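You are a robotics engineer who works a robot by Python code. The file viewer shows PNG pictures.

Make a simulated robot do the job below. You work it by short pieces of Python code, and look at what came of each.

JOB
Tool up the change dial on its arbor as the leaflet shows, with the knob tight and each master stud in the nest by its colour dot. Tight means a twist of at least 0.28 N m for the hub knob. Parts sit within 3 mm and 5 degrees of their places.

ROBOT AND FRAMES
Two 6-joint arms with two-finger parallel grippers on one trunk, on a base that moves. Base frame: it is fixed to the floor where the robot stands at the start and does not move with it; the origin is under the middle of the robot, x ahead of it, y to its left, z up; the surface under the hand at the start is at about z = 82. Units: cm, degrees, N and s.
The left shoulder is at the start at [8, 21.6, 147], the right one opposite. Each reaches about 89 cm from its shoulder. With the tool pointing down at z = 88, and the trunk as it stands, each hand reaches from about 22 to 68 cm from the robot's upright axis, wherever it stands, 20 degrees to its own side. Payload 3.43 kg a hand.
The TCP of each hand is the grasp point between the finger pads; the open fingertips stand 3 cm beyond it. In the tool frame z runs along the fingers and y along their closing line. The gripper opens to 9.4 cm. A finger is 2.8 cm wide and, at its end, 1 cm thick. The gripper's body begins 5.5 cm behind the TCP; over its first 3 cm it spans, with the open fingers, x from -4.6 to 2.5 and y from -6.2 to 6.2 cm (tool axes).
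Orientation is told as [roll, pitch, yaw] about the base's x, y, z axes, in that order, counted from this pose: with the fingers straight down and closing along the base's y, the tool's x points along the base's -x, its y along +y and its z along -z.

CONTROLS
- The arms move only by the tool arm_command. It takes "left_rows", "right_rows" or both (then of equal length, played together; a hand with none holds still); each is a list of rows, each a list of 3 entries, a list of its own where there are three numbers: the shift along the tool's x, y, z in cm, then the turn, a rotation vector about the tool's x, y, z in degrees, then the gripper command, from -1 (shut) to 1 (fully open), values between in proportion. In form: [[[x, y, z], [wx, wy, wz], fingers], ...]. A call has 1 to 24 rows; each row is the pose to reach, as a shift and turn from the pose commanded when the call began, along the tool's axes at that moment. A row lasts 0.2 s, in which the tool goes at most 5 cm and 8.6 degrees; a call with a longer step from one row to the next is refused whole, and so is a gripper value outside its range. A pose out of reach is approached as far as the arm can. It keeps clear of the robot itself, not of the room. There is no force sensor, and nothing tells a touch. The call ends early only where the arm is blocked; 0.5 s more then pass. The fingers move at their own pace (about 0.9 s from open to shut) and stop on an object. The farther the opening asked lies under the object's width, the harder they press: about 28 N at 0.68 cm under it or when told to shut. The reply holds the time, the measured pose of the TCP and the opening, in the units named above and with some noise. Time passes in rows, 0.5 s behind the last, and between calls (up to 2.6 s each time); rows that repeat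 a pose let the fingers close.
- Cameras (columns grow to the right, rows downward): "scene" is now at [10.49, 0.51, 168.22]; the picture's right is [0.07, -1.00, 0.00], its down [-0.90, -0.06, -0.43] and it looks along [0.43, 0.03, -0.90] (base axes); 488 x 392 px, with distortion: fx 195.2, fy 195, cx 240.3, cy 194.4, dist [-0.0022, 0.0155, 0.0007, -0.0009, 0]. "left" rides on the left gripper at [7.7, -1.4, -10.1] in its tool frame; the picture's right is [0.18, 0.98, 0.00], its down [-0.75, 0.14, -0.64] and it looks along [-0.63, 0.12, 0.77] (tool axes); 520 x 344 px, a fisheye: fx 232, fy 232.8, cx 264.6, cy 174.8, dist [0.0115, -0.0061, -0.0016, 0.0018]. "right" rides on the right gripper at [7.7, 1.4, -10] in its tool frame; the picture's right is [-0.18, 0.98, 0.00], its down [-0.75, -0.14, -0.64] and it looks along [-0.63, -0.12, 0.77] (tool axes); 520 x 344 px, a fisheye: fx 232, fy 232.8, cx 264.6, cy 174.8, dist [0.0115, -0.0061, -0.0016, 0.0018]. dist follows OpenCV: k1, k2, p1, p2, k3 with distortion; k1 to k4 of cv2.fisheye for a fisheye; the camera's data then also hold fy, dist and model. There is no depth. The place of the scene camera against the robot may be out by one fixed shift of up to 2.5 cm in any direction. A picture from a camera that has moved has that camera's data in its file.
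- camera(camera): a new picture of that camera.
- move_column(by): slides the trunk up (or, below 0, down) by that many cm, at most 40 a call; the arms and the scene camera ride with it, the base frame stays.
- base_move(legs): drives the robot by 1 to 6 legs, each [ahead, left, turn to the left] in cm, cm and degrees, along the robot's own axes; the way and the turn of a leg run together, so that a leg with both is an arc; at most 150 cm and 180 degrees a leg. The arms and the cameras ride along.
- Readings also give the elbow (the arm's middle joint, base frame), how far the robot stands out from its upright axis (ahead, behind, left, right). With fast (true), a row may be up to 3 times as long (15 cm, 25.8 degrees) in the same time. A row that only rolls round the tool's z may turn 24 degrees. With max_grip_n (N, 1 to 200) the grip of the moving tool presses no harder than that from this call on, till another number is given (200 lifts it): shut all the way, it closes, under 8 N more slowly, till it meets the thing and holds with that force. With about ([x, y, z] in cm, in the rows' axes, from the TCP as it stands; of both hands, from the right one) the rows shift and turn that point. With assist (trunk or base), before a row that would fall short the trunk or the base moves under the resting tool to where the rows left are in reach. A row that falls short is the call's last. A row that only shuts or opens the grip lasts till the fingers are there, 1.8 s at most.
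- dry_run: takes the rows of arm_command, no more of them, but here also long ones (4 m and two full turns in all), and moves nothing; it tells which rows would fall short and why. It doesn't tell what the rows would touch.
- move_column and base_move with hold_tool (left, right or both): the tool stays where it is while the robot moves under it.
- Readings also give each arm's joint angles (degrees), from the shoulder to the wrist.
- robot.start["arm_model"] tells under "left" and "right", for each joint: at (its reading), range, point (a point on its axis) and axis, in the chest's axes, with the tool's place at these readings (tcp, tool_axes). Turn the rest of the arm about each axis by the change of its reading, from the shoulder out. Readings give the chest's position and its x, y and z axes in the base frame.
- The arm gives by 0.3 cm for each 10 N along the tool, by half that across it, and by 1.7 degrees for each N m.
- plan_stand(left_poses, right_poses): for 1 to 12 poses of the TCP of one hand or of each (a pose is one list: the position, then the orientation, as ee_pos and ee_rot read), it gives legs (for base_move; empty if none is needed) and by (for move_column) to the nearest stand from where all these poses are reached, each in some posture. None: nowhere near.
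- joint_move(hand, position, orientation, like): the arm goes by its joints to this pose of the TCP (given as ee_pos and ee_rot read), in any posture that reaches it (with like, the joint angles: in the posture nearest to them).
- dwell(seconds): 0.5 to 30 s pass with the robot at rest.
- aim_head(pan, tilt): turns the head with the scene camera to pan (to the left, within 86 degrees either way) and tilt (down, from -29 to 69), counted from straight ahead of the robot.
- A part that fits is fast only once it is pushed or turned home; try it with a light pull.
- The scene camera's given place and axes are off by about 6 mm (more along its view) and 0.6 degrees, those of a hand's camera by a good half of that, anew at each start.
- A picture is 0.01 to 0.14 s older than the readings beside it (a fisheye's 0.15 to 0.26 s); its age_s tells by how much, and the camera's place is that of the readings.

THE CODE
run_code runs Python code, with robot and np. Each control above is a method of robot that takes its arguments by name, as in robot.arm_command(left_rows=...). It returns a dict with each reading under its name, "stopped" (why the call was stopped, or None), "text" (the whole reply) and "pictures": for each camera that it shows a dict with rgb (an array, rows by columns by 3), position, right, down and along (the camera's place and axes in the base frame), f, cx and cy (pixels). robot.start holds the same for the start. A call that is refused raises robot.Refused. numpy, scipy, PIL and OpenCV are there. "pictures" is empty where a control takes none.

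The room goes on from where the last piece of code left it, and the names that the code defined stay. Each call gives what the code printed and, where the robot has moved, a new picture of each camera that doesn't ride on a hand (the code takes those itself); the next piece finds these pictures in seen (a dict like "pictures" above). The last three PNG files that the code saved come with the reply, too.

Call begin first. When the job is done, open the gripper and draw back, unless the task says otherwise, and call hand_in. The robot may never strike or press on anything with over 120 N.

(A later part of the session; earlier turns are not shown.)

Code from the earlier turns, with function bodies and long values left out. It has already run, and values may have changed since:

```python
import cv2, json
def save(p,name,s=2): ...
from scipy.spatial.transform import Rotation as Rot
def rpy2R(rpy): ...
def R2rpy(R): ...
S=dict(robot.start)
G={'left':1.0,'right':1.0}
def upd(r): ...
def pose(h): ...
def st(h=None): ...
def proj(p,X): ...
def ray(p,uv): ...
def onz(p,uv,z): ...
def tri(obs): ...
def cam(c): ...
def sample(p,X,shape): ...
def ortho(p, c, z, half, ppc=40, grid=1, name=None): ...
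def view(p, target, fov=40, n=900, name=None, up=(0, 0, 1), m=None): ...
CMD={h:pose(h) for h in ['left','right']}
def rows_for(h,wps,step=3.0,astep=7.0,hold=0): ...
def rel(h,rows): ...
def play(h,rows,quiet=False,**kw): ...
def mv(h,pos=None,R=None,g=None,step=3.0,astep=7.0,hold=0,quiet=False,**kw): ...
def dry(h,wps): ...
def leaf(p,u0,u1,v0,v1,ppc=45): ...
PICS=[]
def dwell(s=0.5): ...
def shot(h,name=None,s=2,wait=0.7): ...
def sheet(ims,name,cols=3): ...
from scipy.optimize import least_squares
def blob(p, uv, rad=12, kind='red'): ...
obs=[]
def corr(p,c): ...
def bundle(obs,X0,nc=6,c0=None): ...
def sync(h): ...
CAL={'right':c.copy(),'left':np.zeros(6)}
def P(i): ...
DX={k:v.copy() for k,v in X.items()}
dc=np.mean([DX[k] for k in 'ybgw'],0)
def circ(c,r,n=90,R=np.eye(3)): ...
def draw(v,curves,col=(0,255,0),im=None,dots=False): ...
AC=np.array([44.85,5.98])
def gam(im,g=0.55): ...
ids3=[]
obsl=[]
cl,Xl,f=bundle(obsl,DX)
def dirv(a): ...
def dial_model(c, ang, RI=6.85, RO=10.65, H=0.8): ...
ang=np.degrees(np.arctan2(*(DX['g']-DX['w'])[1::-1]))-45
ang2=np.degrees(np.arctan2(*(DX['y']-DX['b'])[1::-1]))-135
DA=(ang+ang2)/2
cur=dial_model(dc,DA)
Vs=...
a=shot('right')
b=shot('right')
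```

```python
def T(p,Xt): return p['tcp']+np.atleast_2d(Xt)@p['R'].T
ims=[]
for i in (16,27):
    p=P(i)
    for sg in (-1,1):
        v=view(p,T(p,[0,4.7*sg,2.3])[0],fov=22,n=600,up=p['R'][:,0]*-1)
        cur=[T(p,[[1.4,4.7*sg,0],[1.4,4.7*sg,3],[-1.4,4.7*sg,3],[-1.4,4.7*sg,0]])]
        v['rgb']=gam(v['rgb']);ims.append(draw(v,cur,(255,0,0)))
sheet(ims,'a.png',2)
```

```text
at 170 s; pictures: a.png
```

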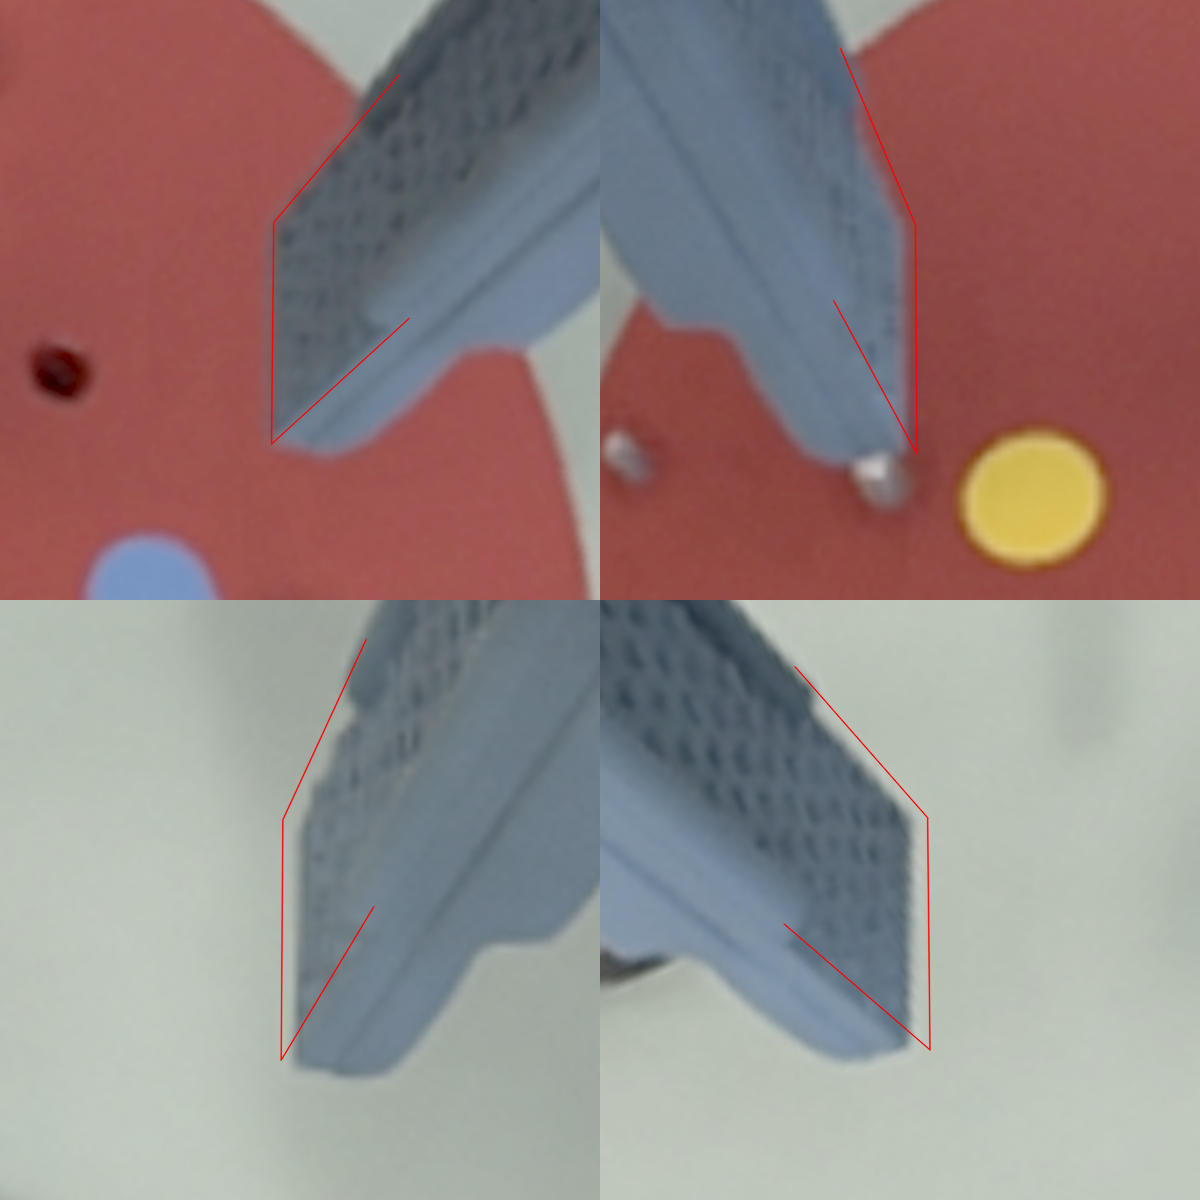

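```python
mv('right',(50,-40,98),(0,0,0),astep=8)
mv('left',(46,22,98),(0,0,0),astep=8)
FP={}
for h in ('right','left'):
    for g in (1,-0.5):
        mv(h,g=g,hold=4,quiet=True); q=shot(h); q['open']=S[h+'_opening']; FP[h,g]=q['id']
ims=[];FV={}
for (h,g),i in FP.items():
    p=P(i);o=p['open']/2;print(h,g,i,p['open'])
    for sg in (-1,1):
        v=view(p,T(p,[0,o*sg,3])[0],fov=15,n=400,up=p['R'][:,0]*-1);FV[h,g,sg]=v
        v['rgb']=gam(v['rgb']);im=v['rgb'].copy()
        for q in proj(v,T(p,[[1.4,o*sg,3],[-1.4,o*sg,3]])): cv2.circle(im,tuple(np.round(q).astype(int)),2,(255,0,0),-1)
        ims.append(im)
sheet(ims,'a.png',4)
```

```text
right at [ 50.09 -39.58  97.99] [ 0.4 -0.1  0.3] err [ 0.09  0.42 -0.01] rerr [ 0.4 -0.1  0.3] open 9.39 q [13.4, 13.0, 0.0, 94.3, 0.3, -107.2, -13.6] t 172.5
left at [46.25 22.2  98.19] [ 0.   0.  -0.3] err [0.25 0.2  0.19] rerr [ 0.  -0.  -0.3] open 9.4 q [12.9, 6.8, 0.0, 102.9, 0.0, -109.6, -13.2] t 174.2
right 1 49 9.39
right -0.5 50 2.33
left 1 51 9.4
left -0.5 52 2.32
at 183 s; pictures: scene, a.png
```

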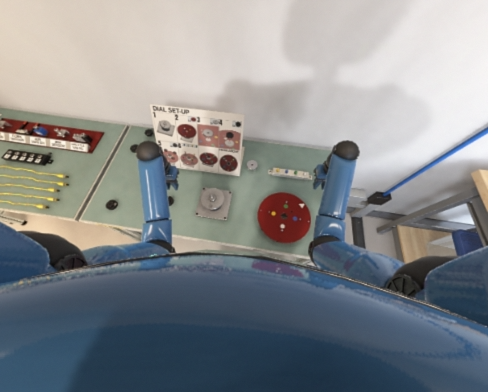

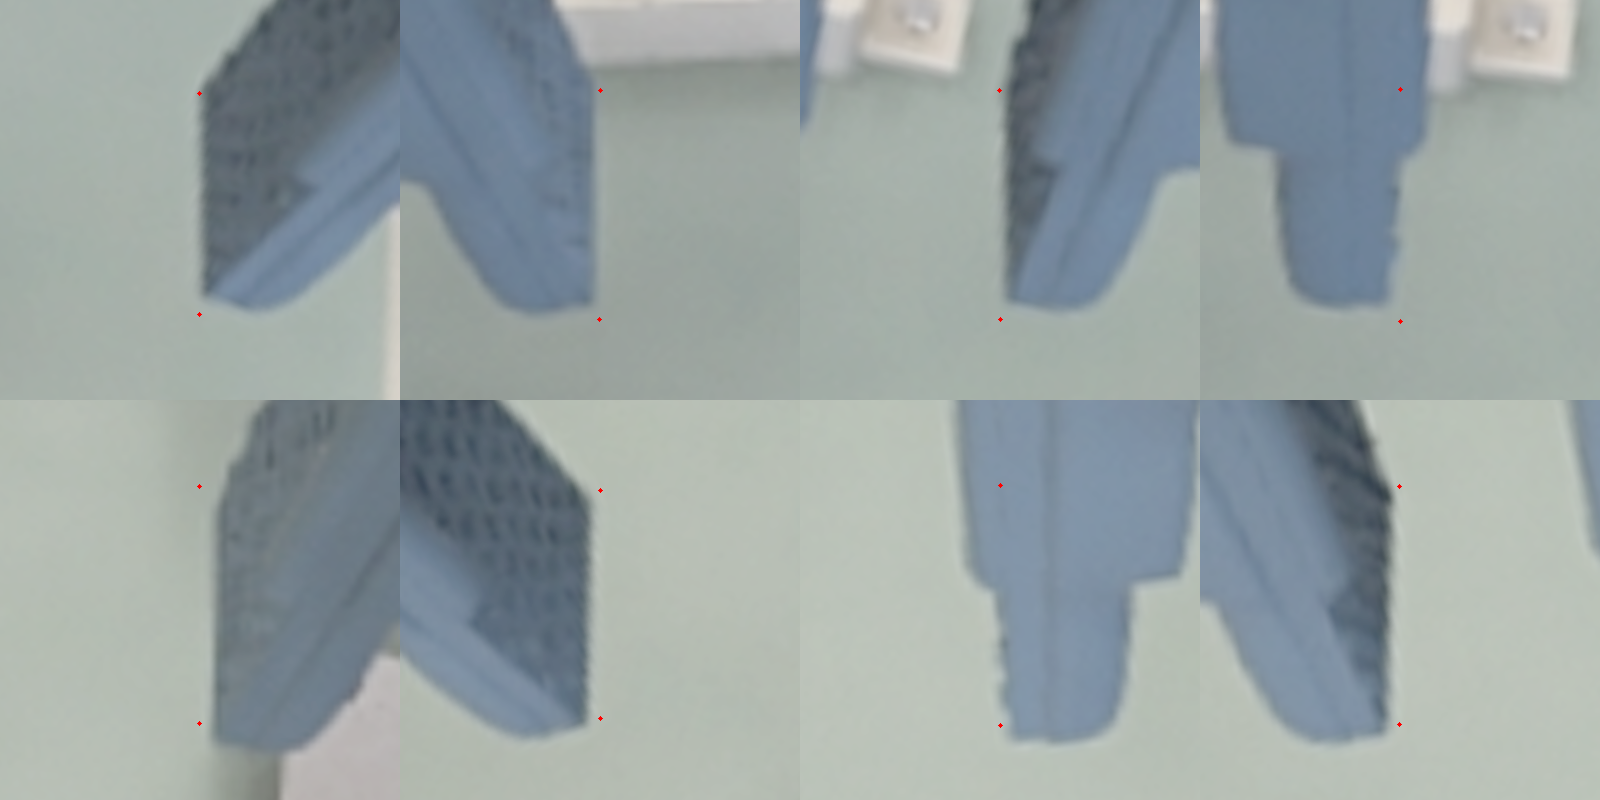

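```python
MT={}
for h in ('left','right'):
    ts=[];Rs=[]
    for p in PICS[3:]:
        if p['h']!=h: continue
        B=np.stack([p['right'],p['down'],p['along']],1)
        ts.append(p['R'].T@(p['position']-p['tcp']));Rs.append(p['R'].T@B)
    ts=np.array(ts);print(h,np.round(np.median(ts,0),3),np.round(ts.std(0),3));print(ts[-6:])
    MT[h]=(np.median(ts,0),Rot.from_matrix(np.array(Rs)).mean().as_matrix())
    print(np.round(MT[h][1],4))
mv('right',(46,-34,98),(0,0,0),g=1)
for i in range(8):
    r=robot.camera(camera='right');print(r['text'][:80] if i==0 else '',r['taken'],r['pictures']['right']['position'])
    r=dwell(0.5);print(S['time'],S['right_ee_pos'],S['right_ee_rot'],S['chest position'],S['left_ee_pos'])
```

```text
left [  7.82  -1.49 -10.11] [0.1  0.1  0.08]
[[  7.81  -1.42 -10.29]
 [  7.67  -1.51 -10.2 ]
 [  7.85  -1.36 -10.24]
 [  7.75  -1.3  -10.03]
 [  7.92  -1.51 -10.09]
 [  7.92  -1.5  -10.1 ]]
[[ 0.18 -0.75 -0.63]
 [ 0.98  0.14  0.12]
 [ 0.   -0.64  0.77]]
right [  7.7    1.48 -10.06] [0.1  0.09 0.08]
[[  7.7    1.64 -10.15]
 [  7.69   1.64 -10.14]
 [  7.63   1.56 -10.06]
 [  7.63   1.56 -10.04]
 [  7.65   1.45 -10.04]
 [  7.64   1.45 -10.06]]
[[-0.18 -0.75 -0.63]
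 [ 0.98 -0.14 -0.12]
 [ 0.   -0.64  0.77]]
right at [ 46.14 -33.68  97.9 ] [ 0.  -0.4  0.4] err [ 0.14  0.32 -0.1 ] rerr [ 0.  -0.4  0.4] open 9.41 q [6.0, 5.3, 0.0, 104.3, 0.0, -109.3, -6.4] t 184.5
taken  [ 38.31 -32.28 107.82]
185.0 [46.11, -33.64, 97.91] [0.0, -0.4, 0.4] [-0.05, -8.14, 146.96] [46.24, 22.2, 98.16]
  [ 38.29 -32.25 107.84]
185.5 [46.12, -33.64, 97.91] [0.0, -0.4, 0.4] [-0.05, -8.14, 146.96] [46.25, 22.2, 98.16]
  [ 38.29 -32.25 107.84]
186.0 [46.13, -33.65, 97.91] [0.0, -0.4, 0.4] [-0.04, -8.15, 146.96] [46.25, 22.19, 98.16]
  [ 38.3  -32.26 107.84]
186.6 [46.13, -33.65, 97.91] [0.0, -0.4, 0.4] [-0.04, -8.15, 146.96] [46.25, 22.19, 98.16]
  [ 38.3  -32.26 107.84]
187.1 [46.12, -33.65, 97.91] [0.0, -0.4, 0.4] [-0.04, -8.15, 146.96] [46.25, 22.19, 98.16]
  [ 38.3  -32.26 107.84]
187.6 [46.12, -33.65, 97.91] [0.0, -0.4, 0.4] [-0.04, -8.15, 146.96] [46.25, 22.19, 98.16]
  [ 38.3  -32.26 107.84]
188.1 [46.12, -33.65, 97.91] [0.0, -0.4, 0.4] [-0.04, -8.15, 146.96] [46.25, 22.19, 98.16]
  [ 38.3  -32.26 107.84]
188.6 [46.12, -33.65, 97.91] [0.0, -0.4, 0.4] [-0.04, -8.15, 146.96] [46.25, 22.19, 98.16]
at 189 s; pictures: scene
```

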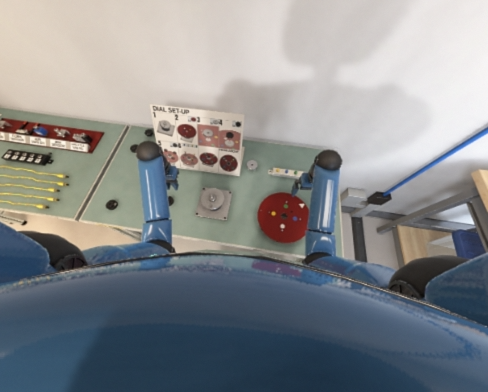

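```python
MT={'left':(np.array([7.72,-1.43,-10.07]),MT['left'][1]),'right':(np.array([7.72,1.43,-10.07]),MT['right'][1])}
def toolpose(p,h):
    B=np.stack([p['right'],p['down'],p['along']],1);U,_,Vt=np.linalg.svd(B);B=U@Vt
    R=B@MT[h][1].T; return p['position']-R@MT[h][0],R
for p in PICS: p['tcp'],p['R']=toolpose(p,p['h'])
FC=[('right',1,-1,-1,(203,93)),('right',1,-1,1,(204,295)),('right',1,1,-1,(194,84)),('right',1,1,1,(195,302)),('right',-.5,-1,-1,(207,80)),('right',-.5,-1,1,(208,300)),('right',-.5,1,1,(188,303)),
('left',1,-1,-1,(218,110)),('left',1,-1,1,(215,342)),('left',1,1,-1,(190,105)),('left',1,1,1,(186,322)),('left',-.5,-1,1,(210,340)),('left',-.5,1,-1,(191,98)),('left',-.5,1,1,(187,333))]
FO=[]
for h,g,sg,sx,uv in FC:
    v=FV[h,g,sg];i=FP[h,g];FO.append((h,i,sg,sx,proj(P(i),v['position']+10*ray(v,uv))[0]))
def res(x):
    C={'right':x[:6],'left':x[6:12]};w,dl=x[12:14];Xs={k:x[14+3*j:17+3*j] for j,k in enumerate('ybgw')};off=x[26:29]
    cs={i:corr(PICS[i],C[PICS[i]['h']]) for i in set([o[0] for o in obs+obsl]+[o[1] for o in FO])}
    r=[proj(cs[i],Xs[k])[0]-uv for i,k,uv in obs]+[proj(cs[i],Xs[k]+off)[0]-uv for i,k,uv in obsl]
    r+=[2*(proj(cs[i],T(PICS[i],[sx*w,sg*(PICS[i]['open']/2+dl),3.0]))[0]-uv) for h,i,sg,sx,uv in FO]
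    return np.concatenate(r+[x[:12]*.5,off*3])
s=least_squares(res,np.r_[CAL['right'],CAL['left'],1.4,0,np.concatenate([DX[k] for k in 'ybgw']),0,0,0],loss='soft_l1')
print(np.round(s.x,3));print(np.sqrt(np.mean(s.fun[:2*len(obs)]**2)),np.sqrt(np.mean(s.fun[2*len(obs):2*len(obs+obsl)]**2)));print(s.fun[2*len(obs+obsl):-15]/2)
```

```text
[ -0.17  -0.2   -0.81  -0.01  -0.17   0.02  -0.2    0.02   0.26   0.16   0.49   0.38   1.34   0.1   40.46 -21.78  84.88  38.62 -31.43  84.87  44.36 -27.53
  84.88  34.72 -25.69  84.88  -0.1   -0.04   0.02]
0.5412062424252161 0.5126938778394994
[ 0.18  0.38 -0.13 -0.35  0.1  -0.52  0.37  0.12 -0.12 -0.88  0.05 -0.15 -0.23  0.33 -0.09  0.12 -0.1   0.02 -0.31  0.38  0.04 -0.39 -0.08  0.29 -0.06 -0.49
  0.04 -0.19]
at 189 s; pictures: none, as the robot has not moved
```

```python
CAL={'right':s.x[:6].copy(),'left':s.x[6:12].copy()}
DX={k:s.x[14+3*j:17+3*j].copy() for j,k in enumerate('ybgw')}
dc=np.mean([DX[k] for k in 'ybgw'],0)
def tp(h): return toolpose(cam(h),h)
def shot(h,name=None,s=2,wait=0.7):
    if wait: dwell(wait)
    p=cam(h); p['h']=h; p['tcp'],p['R']=toolpose(p,h); p['id']=len(PICS); p['open']=S[h+'_opening']; PICS.append(p)
    if name: save(p,name,s)
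    return corr(p,CAL[h])
def sync(h,wait=0.6):
    if wait: dwell(wait)
    CMD[h]=tp(h)
def err(h,pr=True):
    p,R=tp(h); e=p-CMD[h][0]; w=Rot.from_matrix(R@CMD[h][1].T).as_rotvec(degrees=True)
    if pr: print(h,'tcp',p,R2rpy(R),'err',e,'rerr',w,'open',S[h+'_opening'])
    return e,w
def play(h,rows,quiet=False,**kw):
    r=None
    while rows:
        n=min(24,len(rows))
        for i in range(n):
            if np.degrees(Rot.from_matrix(CMD[h][1].T@rows[i][1]).magnitude())>165: n=i;break
        ch,rows=rows[:n],rows[n:]
        r=upd(robot.arm_command(**{h+'_rows':rel(h,ch)},**kw))
        G[h]=ch[-1][2]
        if r.get('stopped') or 'short' in r['text']:
            print([l for l in r['text'].split('\n') if 'short' in l or 'block' in l or 'stop' in l]); sync(h); print(h,CMD[h][0],R2rpy(CMD[h][1])); raise RuntimeError('move ended early')
        CMD[h]=(ch[-1][0],ch[-1][1])
    if not quiet: err(h)
    return r
def play2(L,Rr,quiet=False,**kw):
    while L:
        a,b,L,Rr=L[:24],Rr[:24],L[24:],Rr[24:]
        r=upd(robot.arm_command(left_rows=rel('left',a),right_rows=rel('right',b),**kw))
        G['left']=a[-1][2];G['right']=b[-1][2]
        if r.get('stopped') or 'short' in r['text']:
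            print(r['text']); raise RuntimeError('move ended early')
        CMD['left']=a[-1][:2];CMD['right']=b[-1][:2]
    if not quiet: err('left');err('right')
    return r
def gcmd(o): return float(np.clip(o/4.7-1,-1,1))
def pair(c,th,z,r=8.72):
    c=np.array([c[0],c[1],z]);R=rpy2R((0,0,th-90))
    return (c+r*dirv(th),R),(c-r*dirv(th),R)
sync('left');sync('right')
for h,pp in (('right',(40,-38,96)),('right',(46,-30,93)),('right',(40,-36,94)),('left',(44,10,99)),('left',(44,-12,96)),('left',(42,-16,94))): mv(h,pp,(0,0,0)); dwell(.5); err(h)
seq=[(dc,79.2,92),(dc,79.2,88),(dc,59,89),(dc,39,88),(dc,39,93),(dc,84,93),(dc,129,93),(dc,129,88),(dc,129,96),((42,-10),84,96),(AC,39,96),(AC,39,92.4)]
L=[(*pair(*q)[0],1) for q in seq];Rr=[(*pair(*q)[1],1) for q in seq]
print(robot.dry_run(left_rows=rel('left',L),right_rows=rel('right',Rr))['text'])
```

```text
right tcp [ 39.97 -38.03  96.12] [ 0.06  0.19 -0.1 ] err [-0.03 -0.03  0.12] rerr [ 0.06  0.19 -0.1 ] open 9.41
right tcp [ 39.93 -37.98  96.21] [ 0.04  0.24 -0.18] err [-0.07  0.02  0.21] rerr [ 0.04  0.24 -0.18] open 9.41
right tcp [ 45.99 -29.78  93.33] [ 0.04  0.2  -0.13] err [-0.01  0.22  0.33] rerr [ 0.04  0.2  -0.13] open 9.41
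right tcp [ 46.02 -29.78  93.29] [ 0.1   0.18 -0.12] err [0.02 0.22 0.29] rerr [ 0.1   0.18 -0.12] open 9.41
right tcp [ 39.97 -35.95  94.16] [ 0.05  0.23 -0.14] err [-0.03  0.05  0.16] rerr [ 0.05  0.23 -0.14] open 9.41
right tcp [ 39.97 -35.94  94.16] [-0.    0.26 -0.16] err [-0.03  0.06  0.16] rerr [-0.    0.26 -0.16] open 9.41
left tcp [43.97  9.93 98.81] [-0.11 -0.18  0.25] err [-0.03 -0.07 -0.19] rerr [-0.11 -0.18  0.25] open 2.32
left tcp [44.11 10.07 98.9 ] [-0.14 -0.21  0.17] err [ 0.11  0.07 -0.1 ] rerr [-0.14 -0.21  0.17] open 2.32
left tcp [ 43.97 -11.89  95.86] [-0.03 -0.05  0.2 ] err [-0.03  0.11 -0.14] rerr [-0.03 -0.05  0.2 ] open 2.32
left tcp [ 43.98 -11.88  95.85] [-0.09 -0.05  0.19] err [-0.02  0.12 -0.15] rerr [-0.09 -0.05  0.19] open 2.32
left tcp [ 42.08 -16.17  93.98] [-0.13 -0.16  0.28] err [ 0.08 -0.17 -0.02] rerr [-0.13 -0.16  0.28] open 2.32
left tcp [ 42.09 -16.2   93.99] [-0.17 -0.16  0.27] err [ 0.09 -0.2  -0.01] rerr [-0.17 -0.16  0.27] open 2.32
every row is in reach
at 201 s; pictures: scene
```

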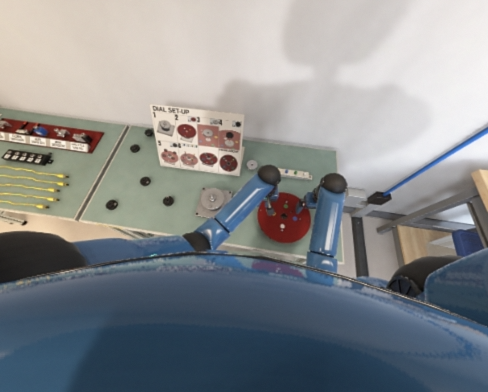

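```python
def fix(h,pos,R,tol=0.04,atol=0.15,n=4,pr=True):
    pos=np.array(pos,float)
    if np.array(R).shape==(3,): R=rpy2R(R)
    for i in range(n+1):
        sync(h,0.5); e=CMD[h][0]-pos; w=Rot.from_matrix(CMD[h][1]@R.T).as_rotvec(degrees=True)
        if (np.abs(e).max()<tol and np.abs(w).max()<atol) or i==n: break
        mv(h,pos,R,quiet=True)
    if pr: print(h,'fix',i,'at',CMD[h][0],'e',e,'w',w,'open',S[h+'_opening'])
def mvp(h,pos,R,g=None,step=3,astep=8,**kw):
    mv(h,pos,R,g,step=step,astep=astep,quiet=True); fix(h,pos,R,**kw)
th=DA+135;print(th,dc)
(Lp,LR),(Rp,RR)=pair(dc,th,89.6)
mv('left',Lp+[0,0,3],LR,gcmd(6.4),quiet=True);mv('right',Rp+[0,0,3],RR,gcmd(6.4),quiet=True)
mvp('left',Lp,LR,step=1.5);mvp('right',Rp,RR,step=1.5)
a=shot('left');b=shot('right')
cur=dial_model(dc,DA)
def tips(p):
    o=p['open']/2
    return [T(p,[[1.34,sg*o,3],[-1.34,sg*o,3],[-1.34,sg*(o+1),3],[1.34,sg*(o+1),3],[1.34,sg*o,3]]) for sg in (-1,1)]
ims=[]
for p in (a,b):
    v=view(p,T(p,[1,0,4.7])[0],fov=95,n=1400,m=700,up=-p['R'][:,0]); v['rgb']=gam(v['rgb'],.7)
    ims.append(draw(v,tips(p),(255,255,0),draw(v,cur,dots=True)))
sheet(ims,'a.png',1)
```

```text
79.15986544448762 [ 39.54 -26.61  84.88]
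left fix 4 at [ 41.26 -18.14  89.59] e [ 0.08 -0.1  -0.01] w [-0.1  -0.02  0.08] open 6.33
right fix 4 at [ 37.84 -35.14  89.68] e [-0.06  0.03  0.08] w [ 0.06 -0.21 -0.07] open 6.39
at 215 s; pictures: scene, a.png
```

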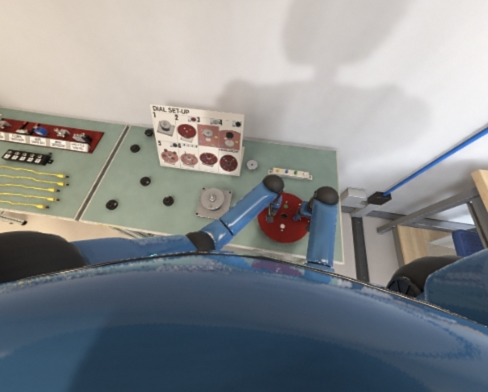

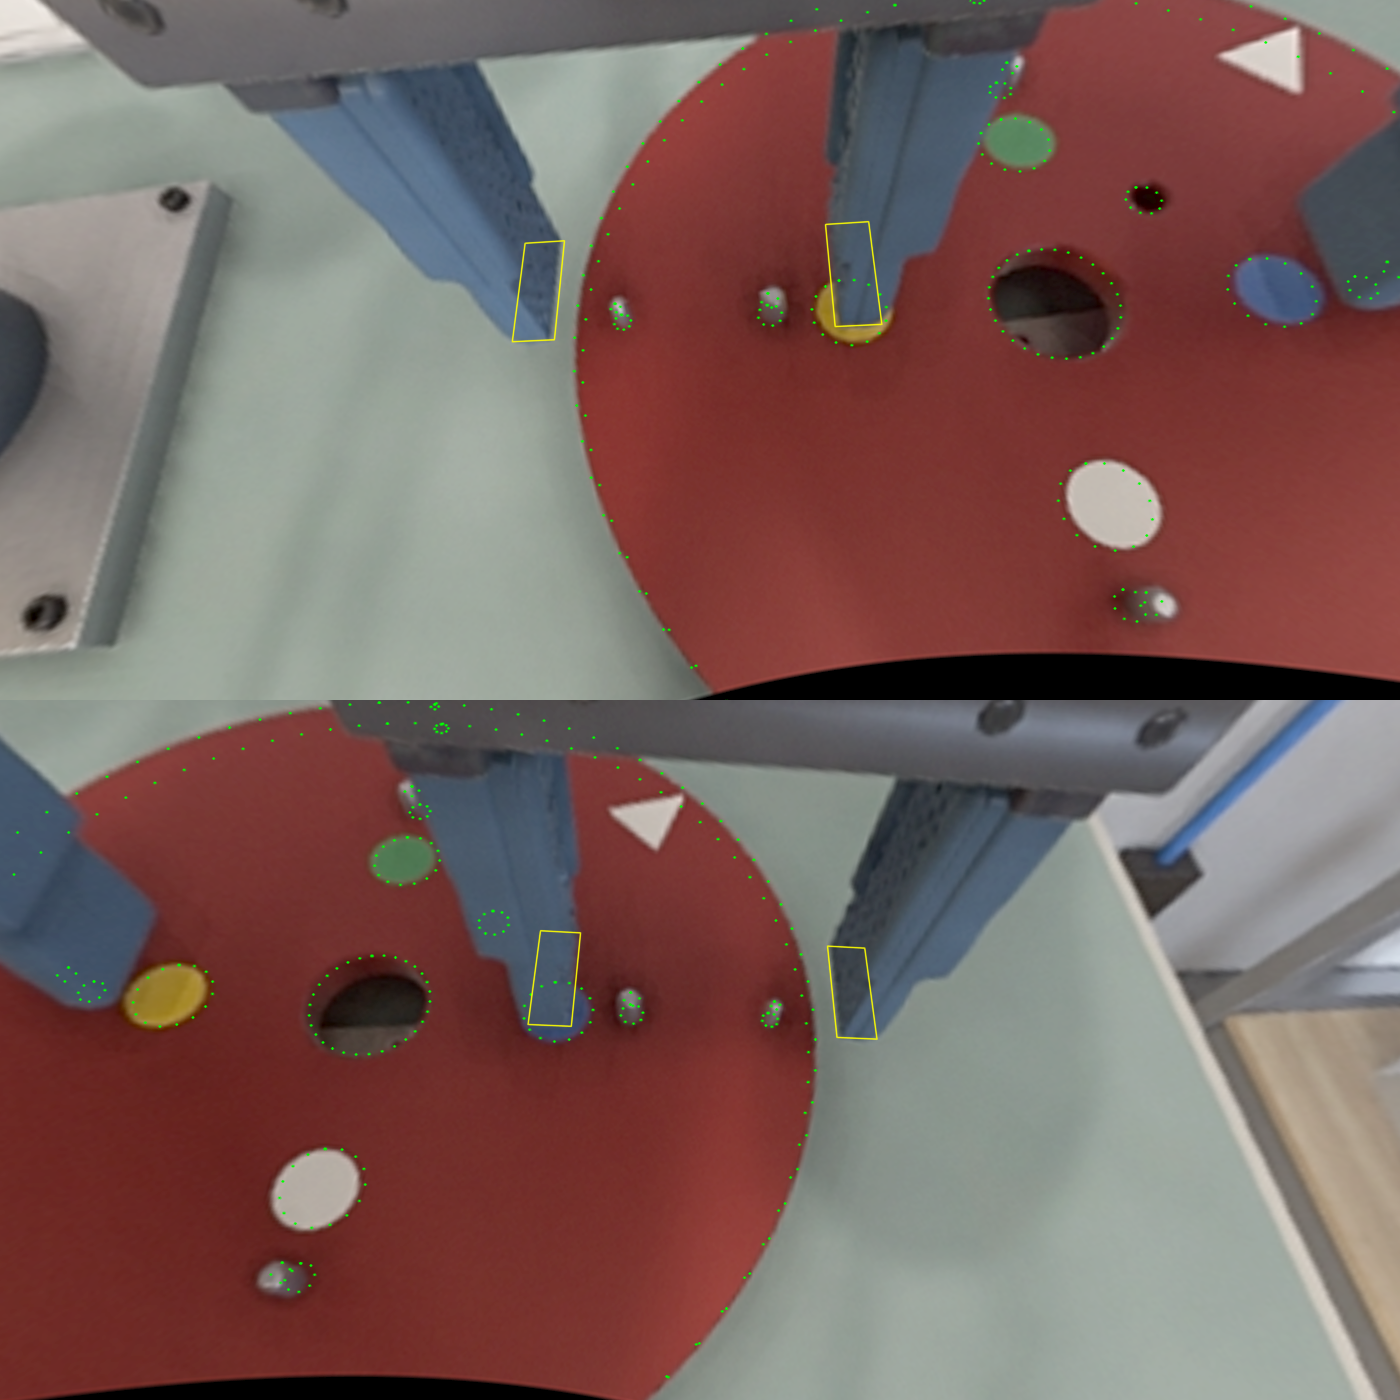

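```python
def samp(p,X):
    uv=proj(p,X.reshape(-1,3)).astype(np.float32); im=p['rgb'].astype(np.float32)
    o=cv2.remap(im,uv[None,:,0].copy(),uv[None,:,1].copy(),cv2.INTER_LINEAR,borderValue=(0,0,0))[0] if len(uv)<32000 else None
    return o.reshape(*X.shape[:-1],3),uv.reshape(*X.shape[:-1],2)
def dialR(x): return Rot.from_rotvec([x[4],x[5],0],degrees=True).as_matrix()@Rot.from_euler('z',x[3],degrees=True).as_matrix()
DM=dict(rd=4.91,rdot=.92,R=11.9)
def dial_circles(M=DM): return [(M['rd']*dirv(45+90*k),M['rdot'],1,36) for k in range(4)]+[(np.zeros(3),M['R'],-1,120)]
def fit_dial(ps,x0,free=(0,1,2,3,4,5),spans=(.7,.35,.25),pr=True,fitM=False):
    x=np.array(x0,float);free=list(free)
    for span in spans:
        E=[];Rd=dialR(x)
        for ip,p in enumerate(ps):
            for j,(c,r,sg,n) in enumerate(dial_circles()):
                t=np.arange(n)*360/n;d=np.stack([dirv(a) for a in t]);u=np.linspace(-span,span,29)*sg
                Xp=(c+d[:,None,:]*(r+u)[None,:,None])@Rd.T+x[:3]   # from non-red to red
                col,uv=samp(p,Xp)
                for k in range(n):
                    a=col[k,:3].mean(0);b=col[k,-3:].mean(0)
                    if not(b[0]>1.5*b[1] and b[0]>1.4*b[2] and b[0]>35) or a[0]>1.45*a[1] or a[1]-b[1]<22: continue
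                    blue=a[2]>1.15*a[1]
                    if blue!=(j==3): continue
                    if j==4 and ((Xp[k,14]-x[:3])@(p['position']-Xp[k,14]))>0: continue   # the rim's side is seen there
                    g=col[k,:,1];m=(a[1]+b[1])/2;i=np.where((g[:-1]>=m)&(g[1:]<m))[0]
                    if len(i)!=1: continue
                    i=i[0];f=(g[i]-m)/(g[i]-g[i+1]);E.append((ip,j,uv[k,i]+f*(uv[k,i+1]-uv[k,i])))
        O=np.array([ps[e[0]]['position'] for e in E]);Dv=np.zeros((len(E),3))
        ipa=np.array([e[0] for e in E]);uva=np.array([e[2] for e in E]);J=np.array([e[1] for e in E])
        for ip,p in enumerate(ps):
            if (ipa==ip).any(): Dv[ipa==ip]=ray(p,uva[ipa==ip])
        def res(y):
            xx=x.copy();xx[free]=y[:len(free)];Rd=dialR(xx);M=dict(DM)
            if fitM: M['rd'],M['rdot'],M['R']=y[len(free):]
            cs=dial_circles(M);C=np.array([cs[j][0] for j in J]);r=np.array([cs[j][1] for j in J])
            o=(O-xx[:3])@Rd;d=Dv@Rd;q=o-d*(o[:,2]/d[:,2])[:,None]
            return (np.linalg.norm(q-C,axis=1)-r)*np.where(J==4,.6,1)
        s=least_squares(res,np.r_[x[free],[DM['rd'],DM['rdot'],DM['R']] if fitM else []],loss='cauchy',f_scale=.03);x[free]=s.x[:len(free)]
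    if pr: print('dial',x,'n',np.bincount(J,minlength=5),'med res %.3f'%np.median(np.abs(s.fun)),s.x[len(free):] if fitM else '')
    return x
xd=np.r_[dc,DA,0,0]
fit_dial([P(i) for i in list(range(3,21))+ids3],xd,fitM=True)
fit_dial([a],xd);fit_dial([b],xd);fit_dial([a,b],xd);fit_dial([a],xd,(0,1,2,3));fit_dial([b],xd,(0,1,2,3))
```

```text
dial [ 39.51 -26.63  84.9  -55.78   0.     0.15] n [1146 1152 1095 1139 2455] med res 0.038 [ 4.91  0.92 11.95]
dial [ 39.56 -26.75  84.94 -55.76   0.48   0.12] n [28 22 36 36 56] med res 0.010 
dial [ 39.5  -26.52  84.99 -55.78  -0.11   0.31] n [30 33 36 26 66] med res 0.009 
dial [ 39.48 -26.56  85.04 -55.65  -0.12   0.54] n [ 55  50  72  62 121] med res 0.026 
dial [ 39.58 -26.77  84.88 -55.8    0.     0.  ] n [28 23 36 36 56] med res 0.017 
dial [ 39.51 -26.51  84.95 -55.84   0.     0.  ] n [30 33 36 26 67] med res 0.013
at 215 s; pictures: none, as the robot has not moved
```

```python
DM['R']=11.95
def grip_pose(h,x,k,gap):
    # k: index of the dowel pair (0 green,1 yellow,2 white,3 blue)
    th=x[3]+45+90*k; p=np.array([x[0],x[1],x[2]+3+gap])+8.72*dirv(th)
    return p,rpy2R((0,0,th-90 if h=='left' else th+90))
def servo_pair(h,k,gap,x0,n=3,tol=.05):
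    for i in range(n+1):
        p=shot(h,wait=.5);x=fit_dial([p],x0,(0,1,2,3),pr=False);CMD[h]=(p['tcp'],p['R'])
        t,R=grip_pose(h,x,k,gap);e=p['tcp']-t
        print(h,'dial',x[:4],'off in tool axes',R.T@e,'w',Rot.from_matrix(p['R']@R.T).as_rotvec(degrees=True))
        if np.abs(e).max()<tol or i==n: break
        mv(h,t,R,step=.6,quiet=True)
    return x
servo_pair('left',1,.5,xd,1);servo_pair('right',3,.5,xd,1)
servo_pair('left',1,.06,xd,2,.07);servo_pair('right',3,.06,xd,2,.07)
def both(dl=(0,0,0),dr=None,g=None,n=1,hold=0,**kw):
    dr=dl if dr is None else dr;o={}
    for h,d in (('left',dl),('right',dr)):
        gg=G[h] if g is None else g
        o[h]=[(CMD[h][0]+np.array(d,float)*(i+1)/n,CMD[h][1],gg) for i in range(n)];o[h]+=[o[h][-1]]*hold
    return play2(o['left'],o['right'],**kw)
def show2(x=None,name='a.png'):
    a=shot('left');b=shot('right',wait=0);ims=[];xs=[]
    for p in (a,b):
        v=view(p,T(p,[1,0,3.5])[0],fov=100,n=1400,m=700,up=-p['R'][:,0]); v['rgb']=gam(v['rgb'],.7);im=v['rgb']
        if x is not None:
            xx=fit_dial([p],x);xs.append(xx);print('   in tool',p['R'].T@(xx[:3]-p['tcp']),'normal',np.degrees(p['R'].T@dialR(xx)[:,2])[:2],'yaw',round((xx[3]-R2rpy(p['R'])[2])%360,2),'open',p['open'])
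        ims.append(im)
    sheet(ims,name,1);return xs
both(g=gcmd(5.0),hold=2);both(g=-1,hold=5)
show2(xd)
```

```text
left dial [ 39.59 -26.77  84.87 -55.79] off in tool axes [-0.04  0.07 -1.22] w [-0.1  -0.01  0.03]
left dial [ 39.48 -26.76  85.01 -55.73] off in tool axes [-0.08  0.08  0.02] w [-0.19  0.01 -0.01]
right dial [ 39.53 -26.5   84.92 -55.85] off in tool axes [ 0.04 -0.09 -1.27] w [ 0.06 -0.21 -0.06]
right dial [ 39.5  -26.5   84.84 -55.77] off in tool axes [-0.01 -0.12  0.03] w [ 0.11 -0.22  0.  ]
left dial [ 39.48 -26.76  85.02 -55.69] off in tool axes [-0.08  0.08 -0.41] w [-0.19  0.02 -0.05]
left dial [ 39.4  -26.71  84.82 -55.62] off in tool axes [ 0.    0.04 -0.09] w [-0.04 -0.07 -0.08]
left dial [ 39.4  -26.71  84.82 -55.64] off in tool axes [ 0.01  0.04 -0.09] w [-0.03 -0.07 -0.05]
right dial [ 39.5  -26.51  84.83 -55.8 ] off in tool axes [ 0.01 -0.11 -0.42] w [ 0.11 -0.23  0.03]
right dial [ 39.54 -26.53  84.98 -55.69] off in tool axes [ 0.04  0.1  -0.09] w [-0.45  0.13  0.01]
right dial [ 39.58 -26.51  84.93 -55.82] off in tool axes [-0.06 -0.02 -0.06] w [0.06 0.08 0.05]
left tcp [ 40.98 -18.12  87.97] [ -0.01  -0.06 -10.71] err [-0.03 -0.02 -0.  ] rerr [ 0.01  0.01 -0.01] open 5.04
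right tcp [ 37.97 -35.1   88.05] [  0.04  -0.01 -10.78] err [-0.02  0.01  0.  ] rerr [-0.02 -0.1  -0.01] open 4.97
left tcp [ 41.01 -18.11  87.96] [ -0.    -0.1  -10.71] err [-0.01 -0.01 -0.01] rerr [ 0.01 -0.02 -0.02] open 4.26
right tcp [ 37.81 -35.24  87.93] [  0.    -0.11 -10.74] err [-0.19 -0.13 -0.11] rerr [-0.07 -0.19  0.02] open 4.28
dial [ 39.39 -26.71  84.84 -55.76   0.41   0.14] n [36 18 36 20 36] med res 0.010 
   in tool [-0.   -8.75  3.12] normal [-0.31 -0.38] yaw 314.95 open 4.26
dial [ 39.4  -26.62  84.85 -55.65  -0.11   0.32] n [36 24 36 18 44] med res 0.007 
   in tool [0.05 8.77 3.09] normal [-0.41  0.17] yaw 315.1 open 4.28
at 228 s; pictures: scene, a.png
```

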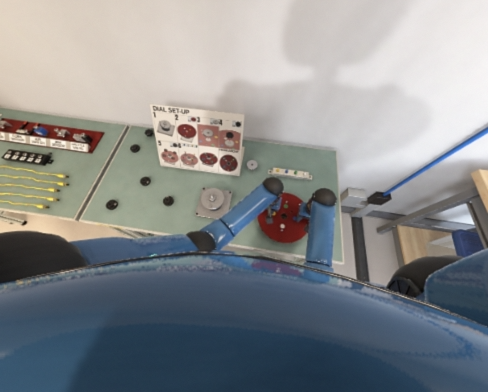

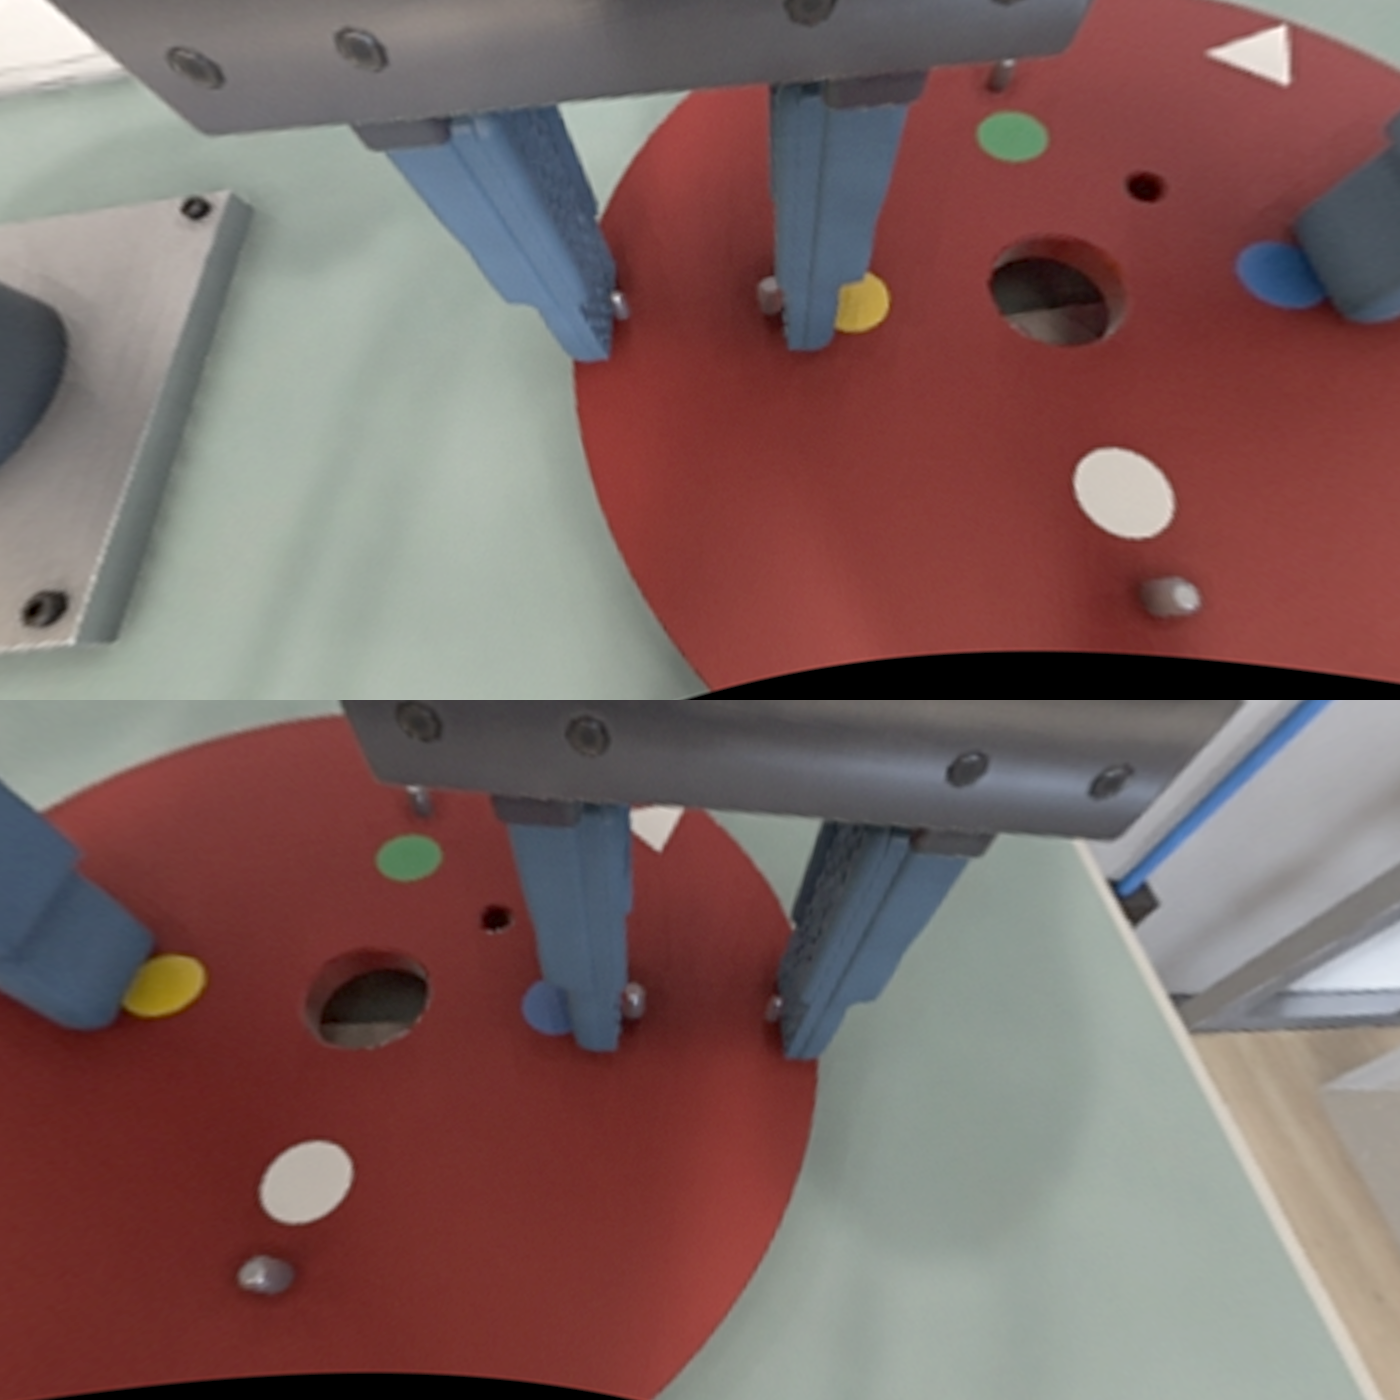

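```python
both((0,0,.8),n=4)
xs=show2(xd+[0,0,.7,0,0,0]);dwell(5);xs=show2(xs[0])
```

```text
left tcp [ 41.   -18.09  88.35] [ -0.01   0.21 -10.52] err [-0.01  0.01 -0.42] rerr [0.06 0.28 0.18] open 4.26
right tcp [ 37.95 -35.11  88.44] [  0.     0.16 -10.61] err [-0.05 -0.   -0.41] rerr [-0.03  0.07  0.15] open 4.28
dial [ 39.44 -26.68  85.23 -55.58   0.43   0.41] n [36 18 36 20 36] med res 0.009 
   in tool [-0.01 -8.75  3.13] normal [-0.26 -0.36] yaw 314.96 open 4.26
dial [ 39.54 -26.48  85.35 -55.51  -0.11   0.36] n [36 25 36 18 44] med res 0.008 
   in tool [0.05 8.77 3.09] normal [-0.18  0.17] yaw 315.13 open 4.28
dial [ 39.44 -26.69  85.2  -55.58   0.43   0.43] n [36 18 36 19 36] med res 0.009 
   in tool [-0.   -8.75  3.12] normal [-0.26 -0.35] yaw 314.95 open 4.26
dial [ 39.54 -26.49  85.31 -55.49  -0.1    0.37] n [36 24 36 18 44] med res 0.007 
   in tool [0.05 8.77 3.09] normal [-0.2   0.16] yaw 315.15 open 4.28
at 235 s; pictures: scene, a.png
```

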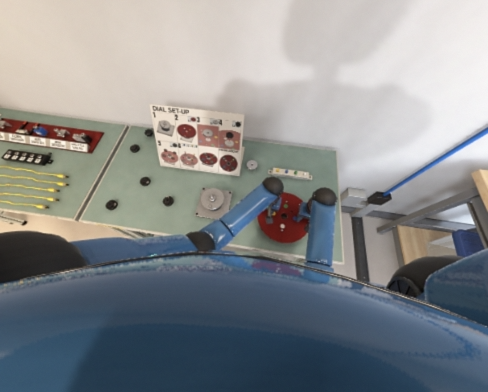

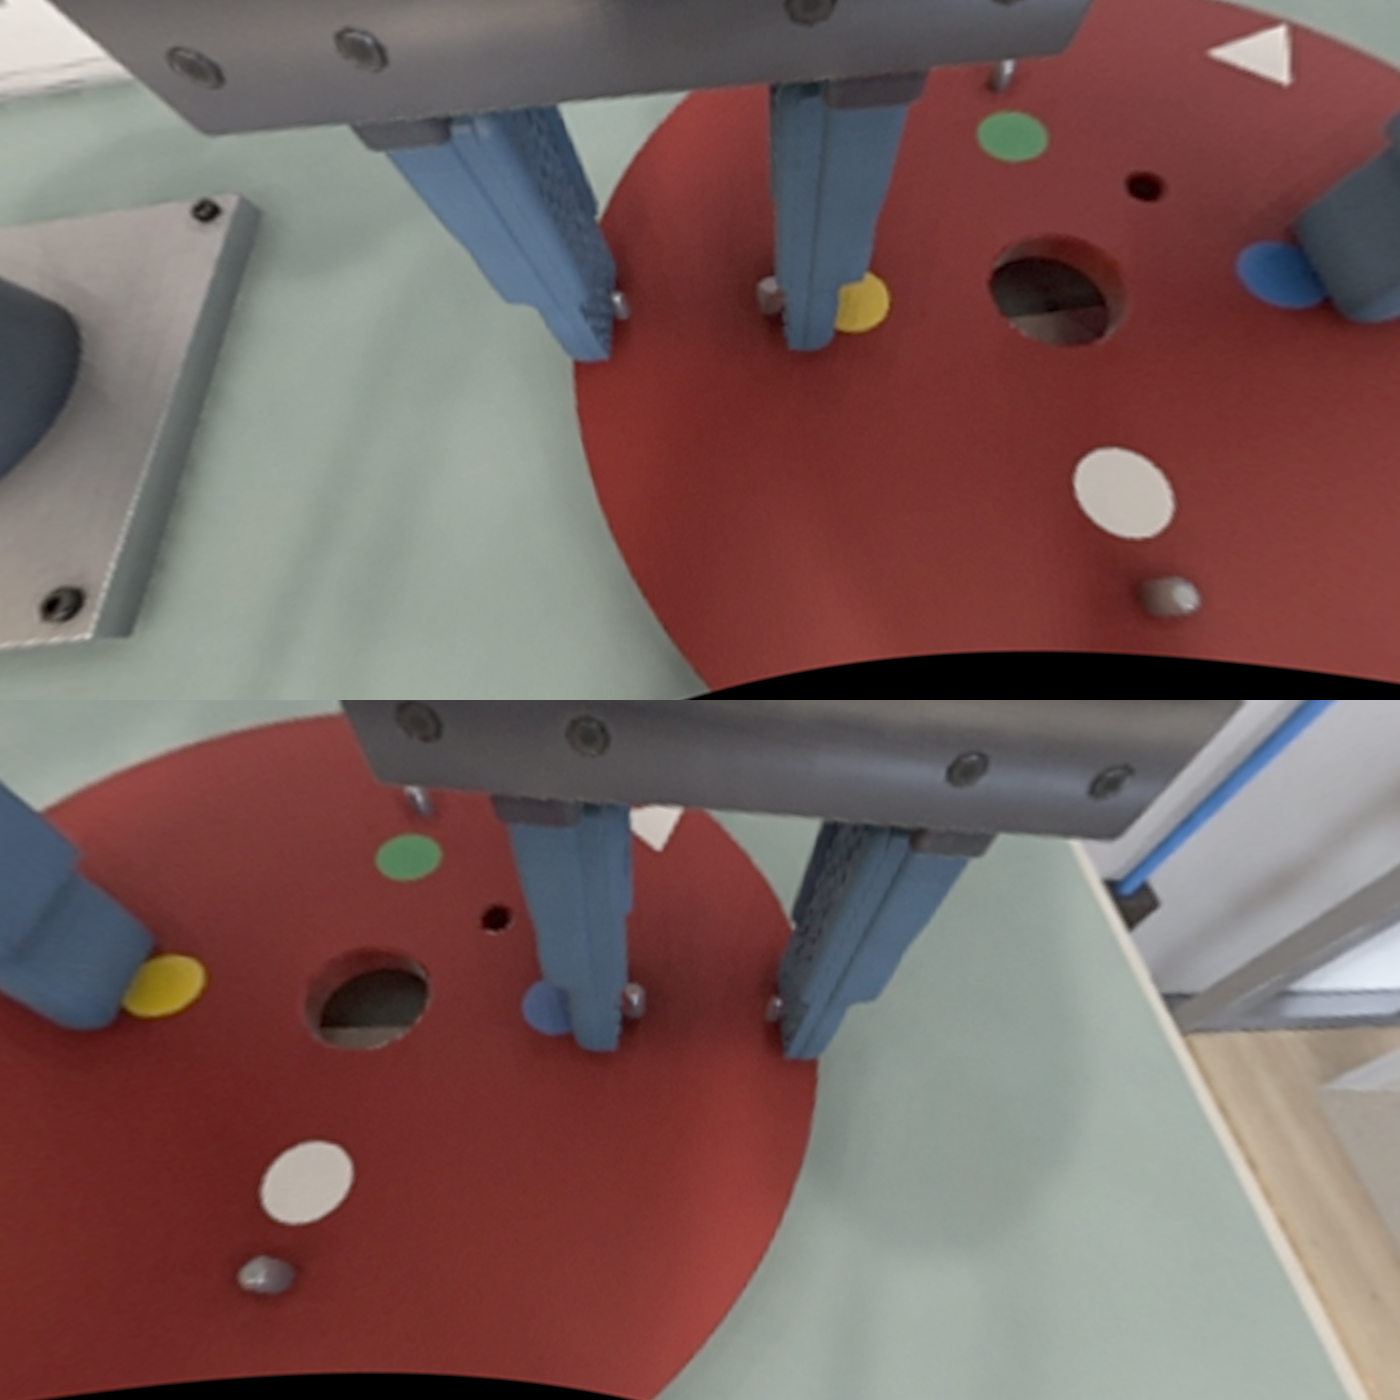

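```python
def rigid(d=(0,0,0),ang=0,n=None,c=None,hold=0,tilt=None,ease=True,**kw):
    d=np.array(d,float);c=(CMD['left'][0]+CMD['right'][0])/2 if c is None else np.array(c,float)
    n=n or int(max(2,np.ceil(np.linalg.norm(d)/1.0),np.ceil(abs(ang)/2.5)));o={}
    rv=np.array([0,0,ang],float)+(0 if tilt is None else np.array([tilt[0],tilt[1],0]))
    for h in ('left','right'):
        o[h]=[]
        for i in range(n):
            s=(i+1)/n
            if ease and n>6: s=.5-.5*np.cos(np.pi*s)
            Q=Rot.from_rotvec(rv*s,degrees=True).as_matrix()
            o[h].append((c+Q@(CMD[h][0]-c)+d*s,Q@CMD[h][1],G[h]))
        o[h]+=[o[h][-1]]*hold
    return play2(o['left'],o['right'],**kw)
rigid((0,0,.4))
rigid(ang=-20,n=12);xs=show2(xs[0]+[0,0,.4,-20,0,0])
rigid(ang=-22,n=12);xs=show2(xs[0]+[0,0,0,-22,0,0])
```

```text
left tcp [ 41.05 -18.1   88.73] [  0.12   0.21 -10.49] err [ 0.03  0.   -0.44] rerr [0.18 0.26 0.21] open 4.26
right tcp [ 38.01 -35.11  88.88] [  0.01   0.04 -10.62] err [ 0.02  0.   -0.37] rerr [-0.04 -0.05  0.14] open 4.28
left tcp [ 43.96 -19.19  88.74] [  0.14   0.52 -30.45] err [ 0.13 -0.06 -0.43] rerr [0.43 0.43 0.24] open 4.26
right tcp [ 35.3  -34.14  88.78] [ -0.1    0.41 -30.82] err [ 0.12 -0.06 -0.47] rerr [ 0.05  0.34 -0.06] open 4.28
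dial [ 39.51 -26.71  85.62 -75.51   0.64   0.52] n [36 18 36 21 36] med res 0.008 
   in tool [-0.01 -8.75  3.1 ] normal [-0.26 -0.16] yaw 314.94 open 4.26
dial [ 39.68 -26.55  85.66 -75.47   0.08   0.66] n [36 24 36 17 44] med res 0.007 
   in tool [0.09 8.77 3.1 ] normal [-0.18  0.17] yaw 315.35 open 4.28
left tcp [ 46.43 -21.35  88.78] [  0.18   0.37 -52.42] err [ 0.11 -0.06 -0.39] rerr [0.48 0.12 0.28] open 4.26
right tcp [ 32.72 -32.    88.78] [ -0.06   0.11 -52.83] err [ 0.02 -0.08 -0.47] rerr [-0.04  0.09 -0.06] open 4.28
dial [ 39.49 -26.68  85.64 -97.42   0.71   0.11] n [36 18 36 20 36] med res 0.007 
   in tool [-0.01 -8.75  3.1 ] normal [-0.24 -0.16] yaw 315.0 open 4.26
dial [ 39.61 -26.61  85.62 -97.26   0.28   0.58] n [36 26 36 18 44] med res 0.008 
   in tool [0.12 8.77 3.13] normal [-0.44  0.24] yaw 315.58 open 4.28
at 243 s; pictures: scene, a.png
```

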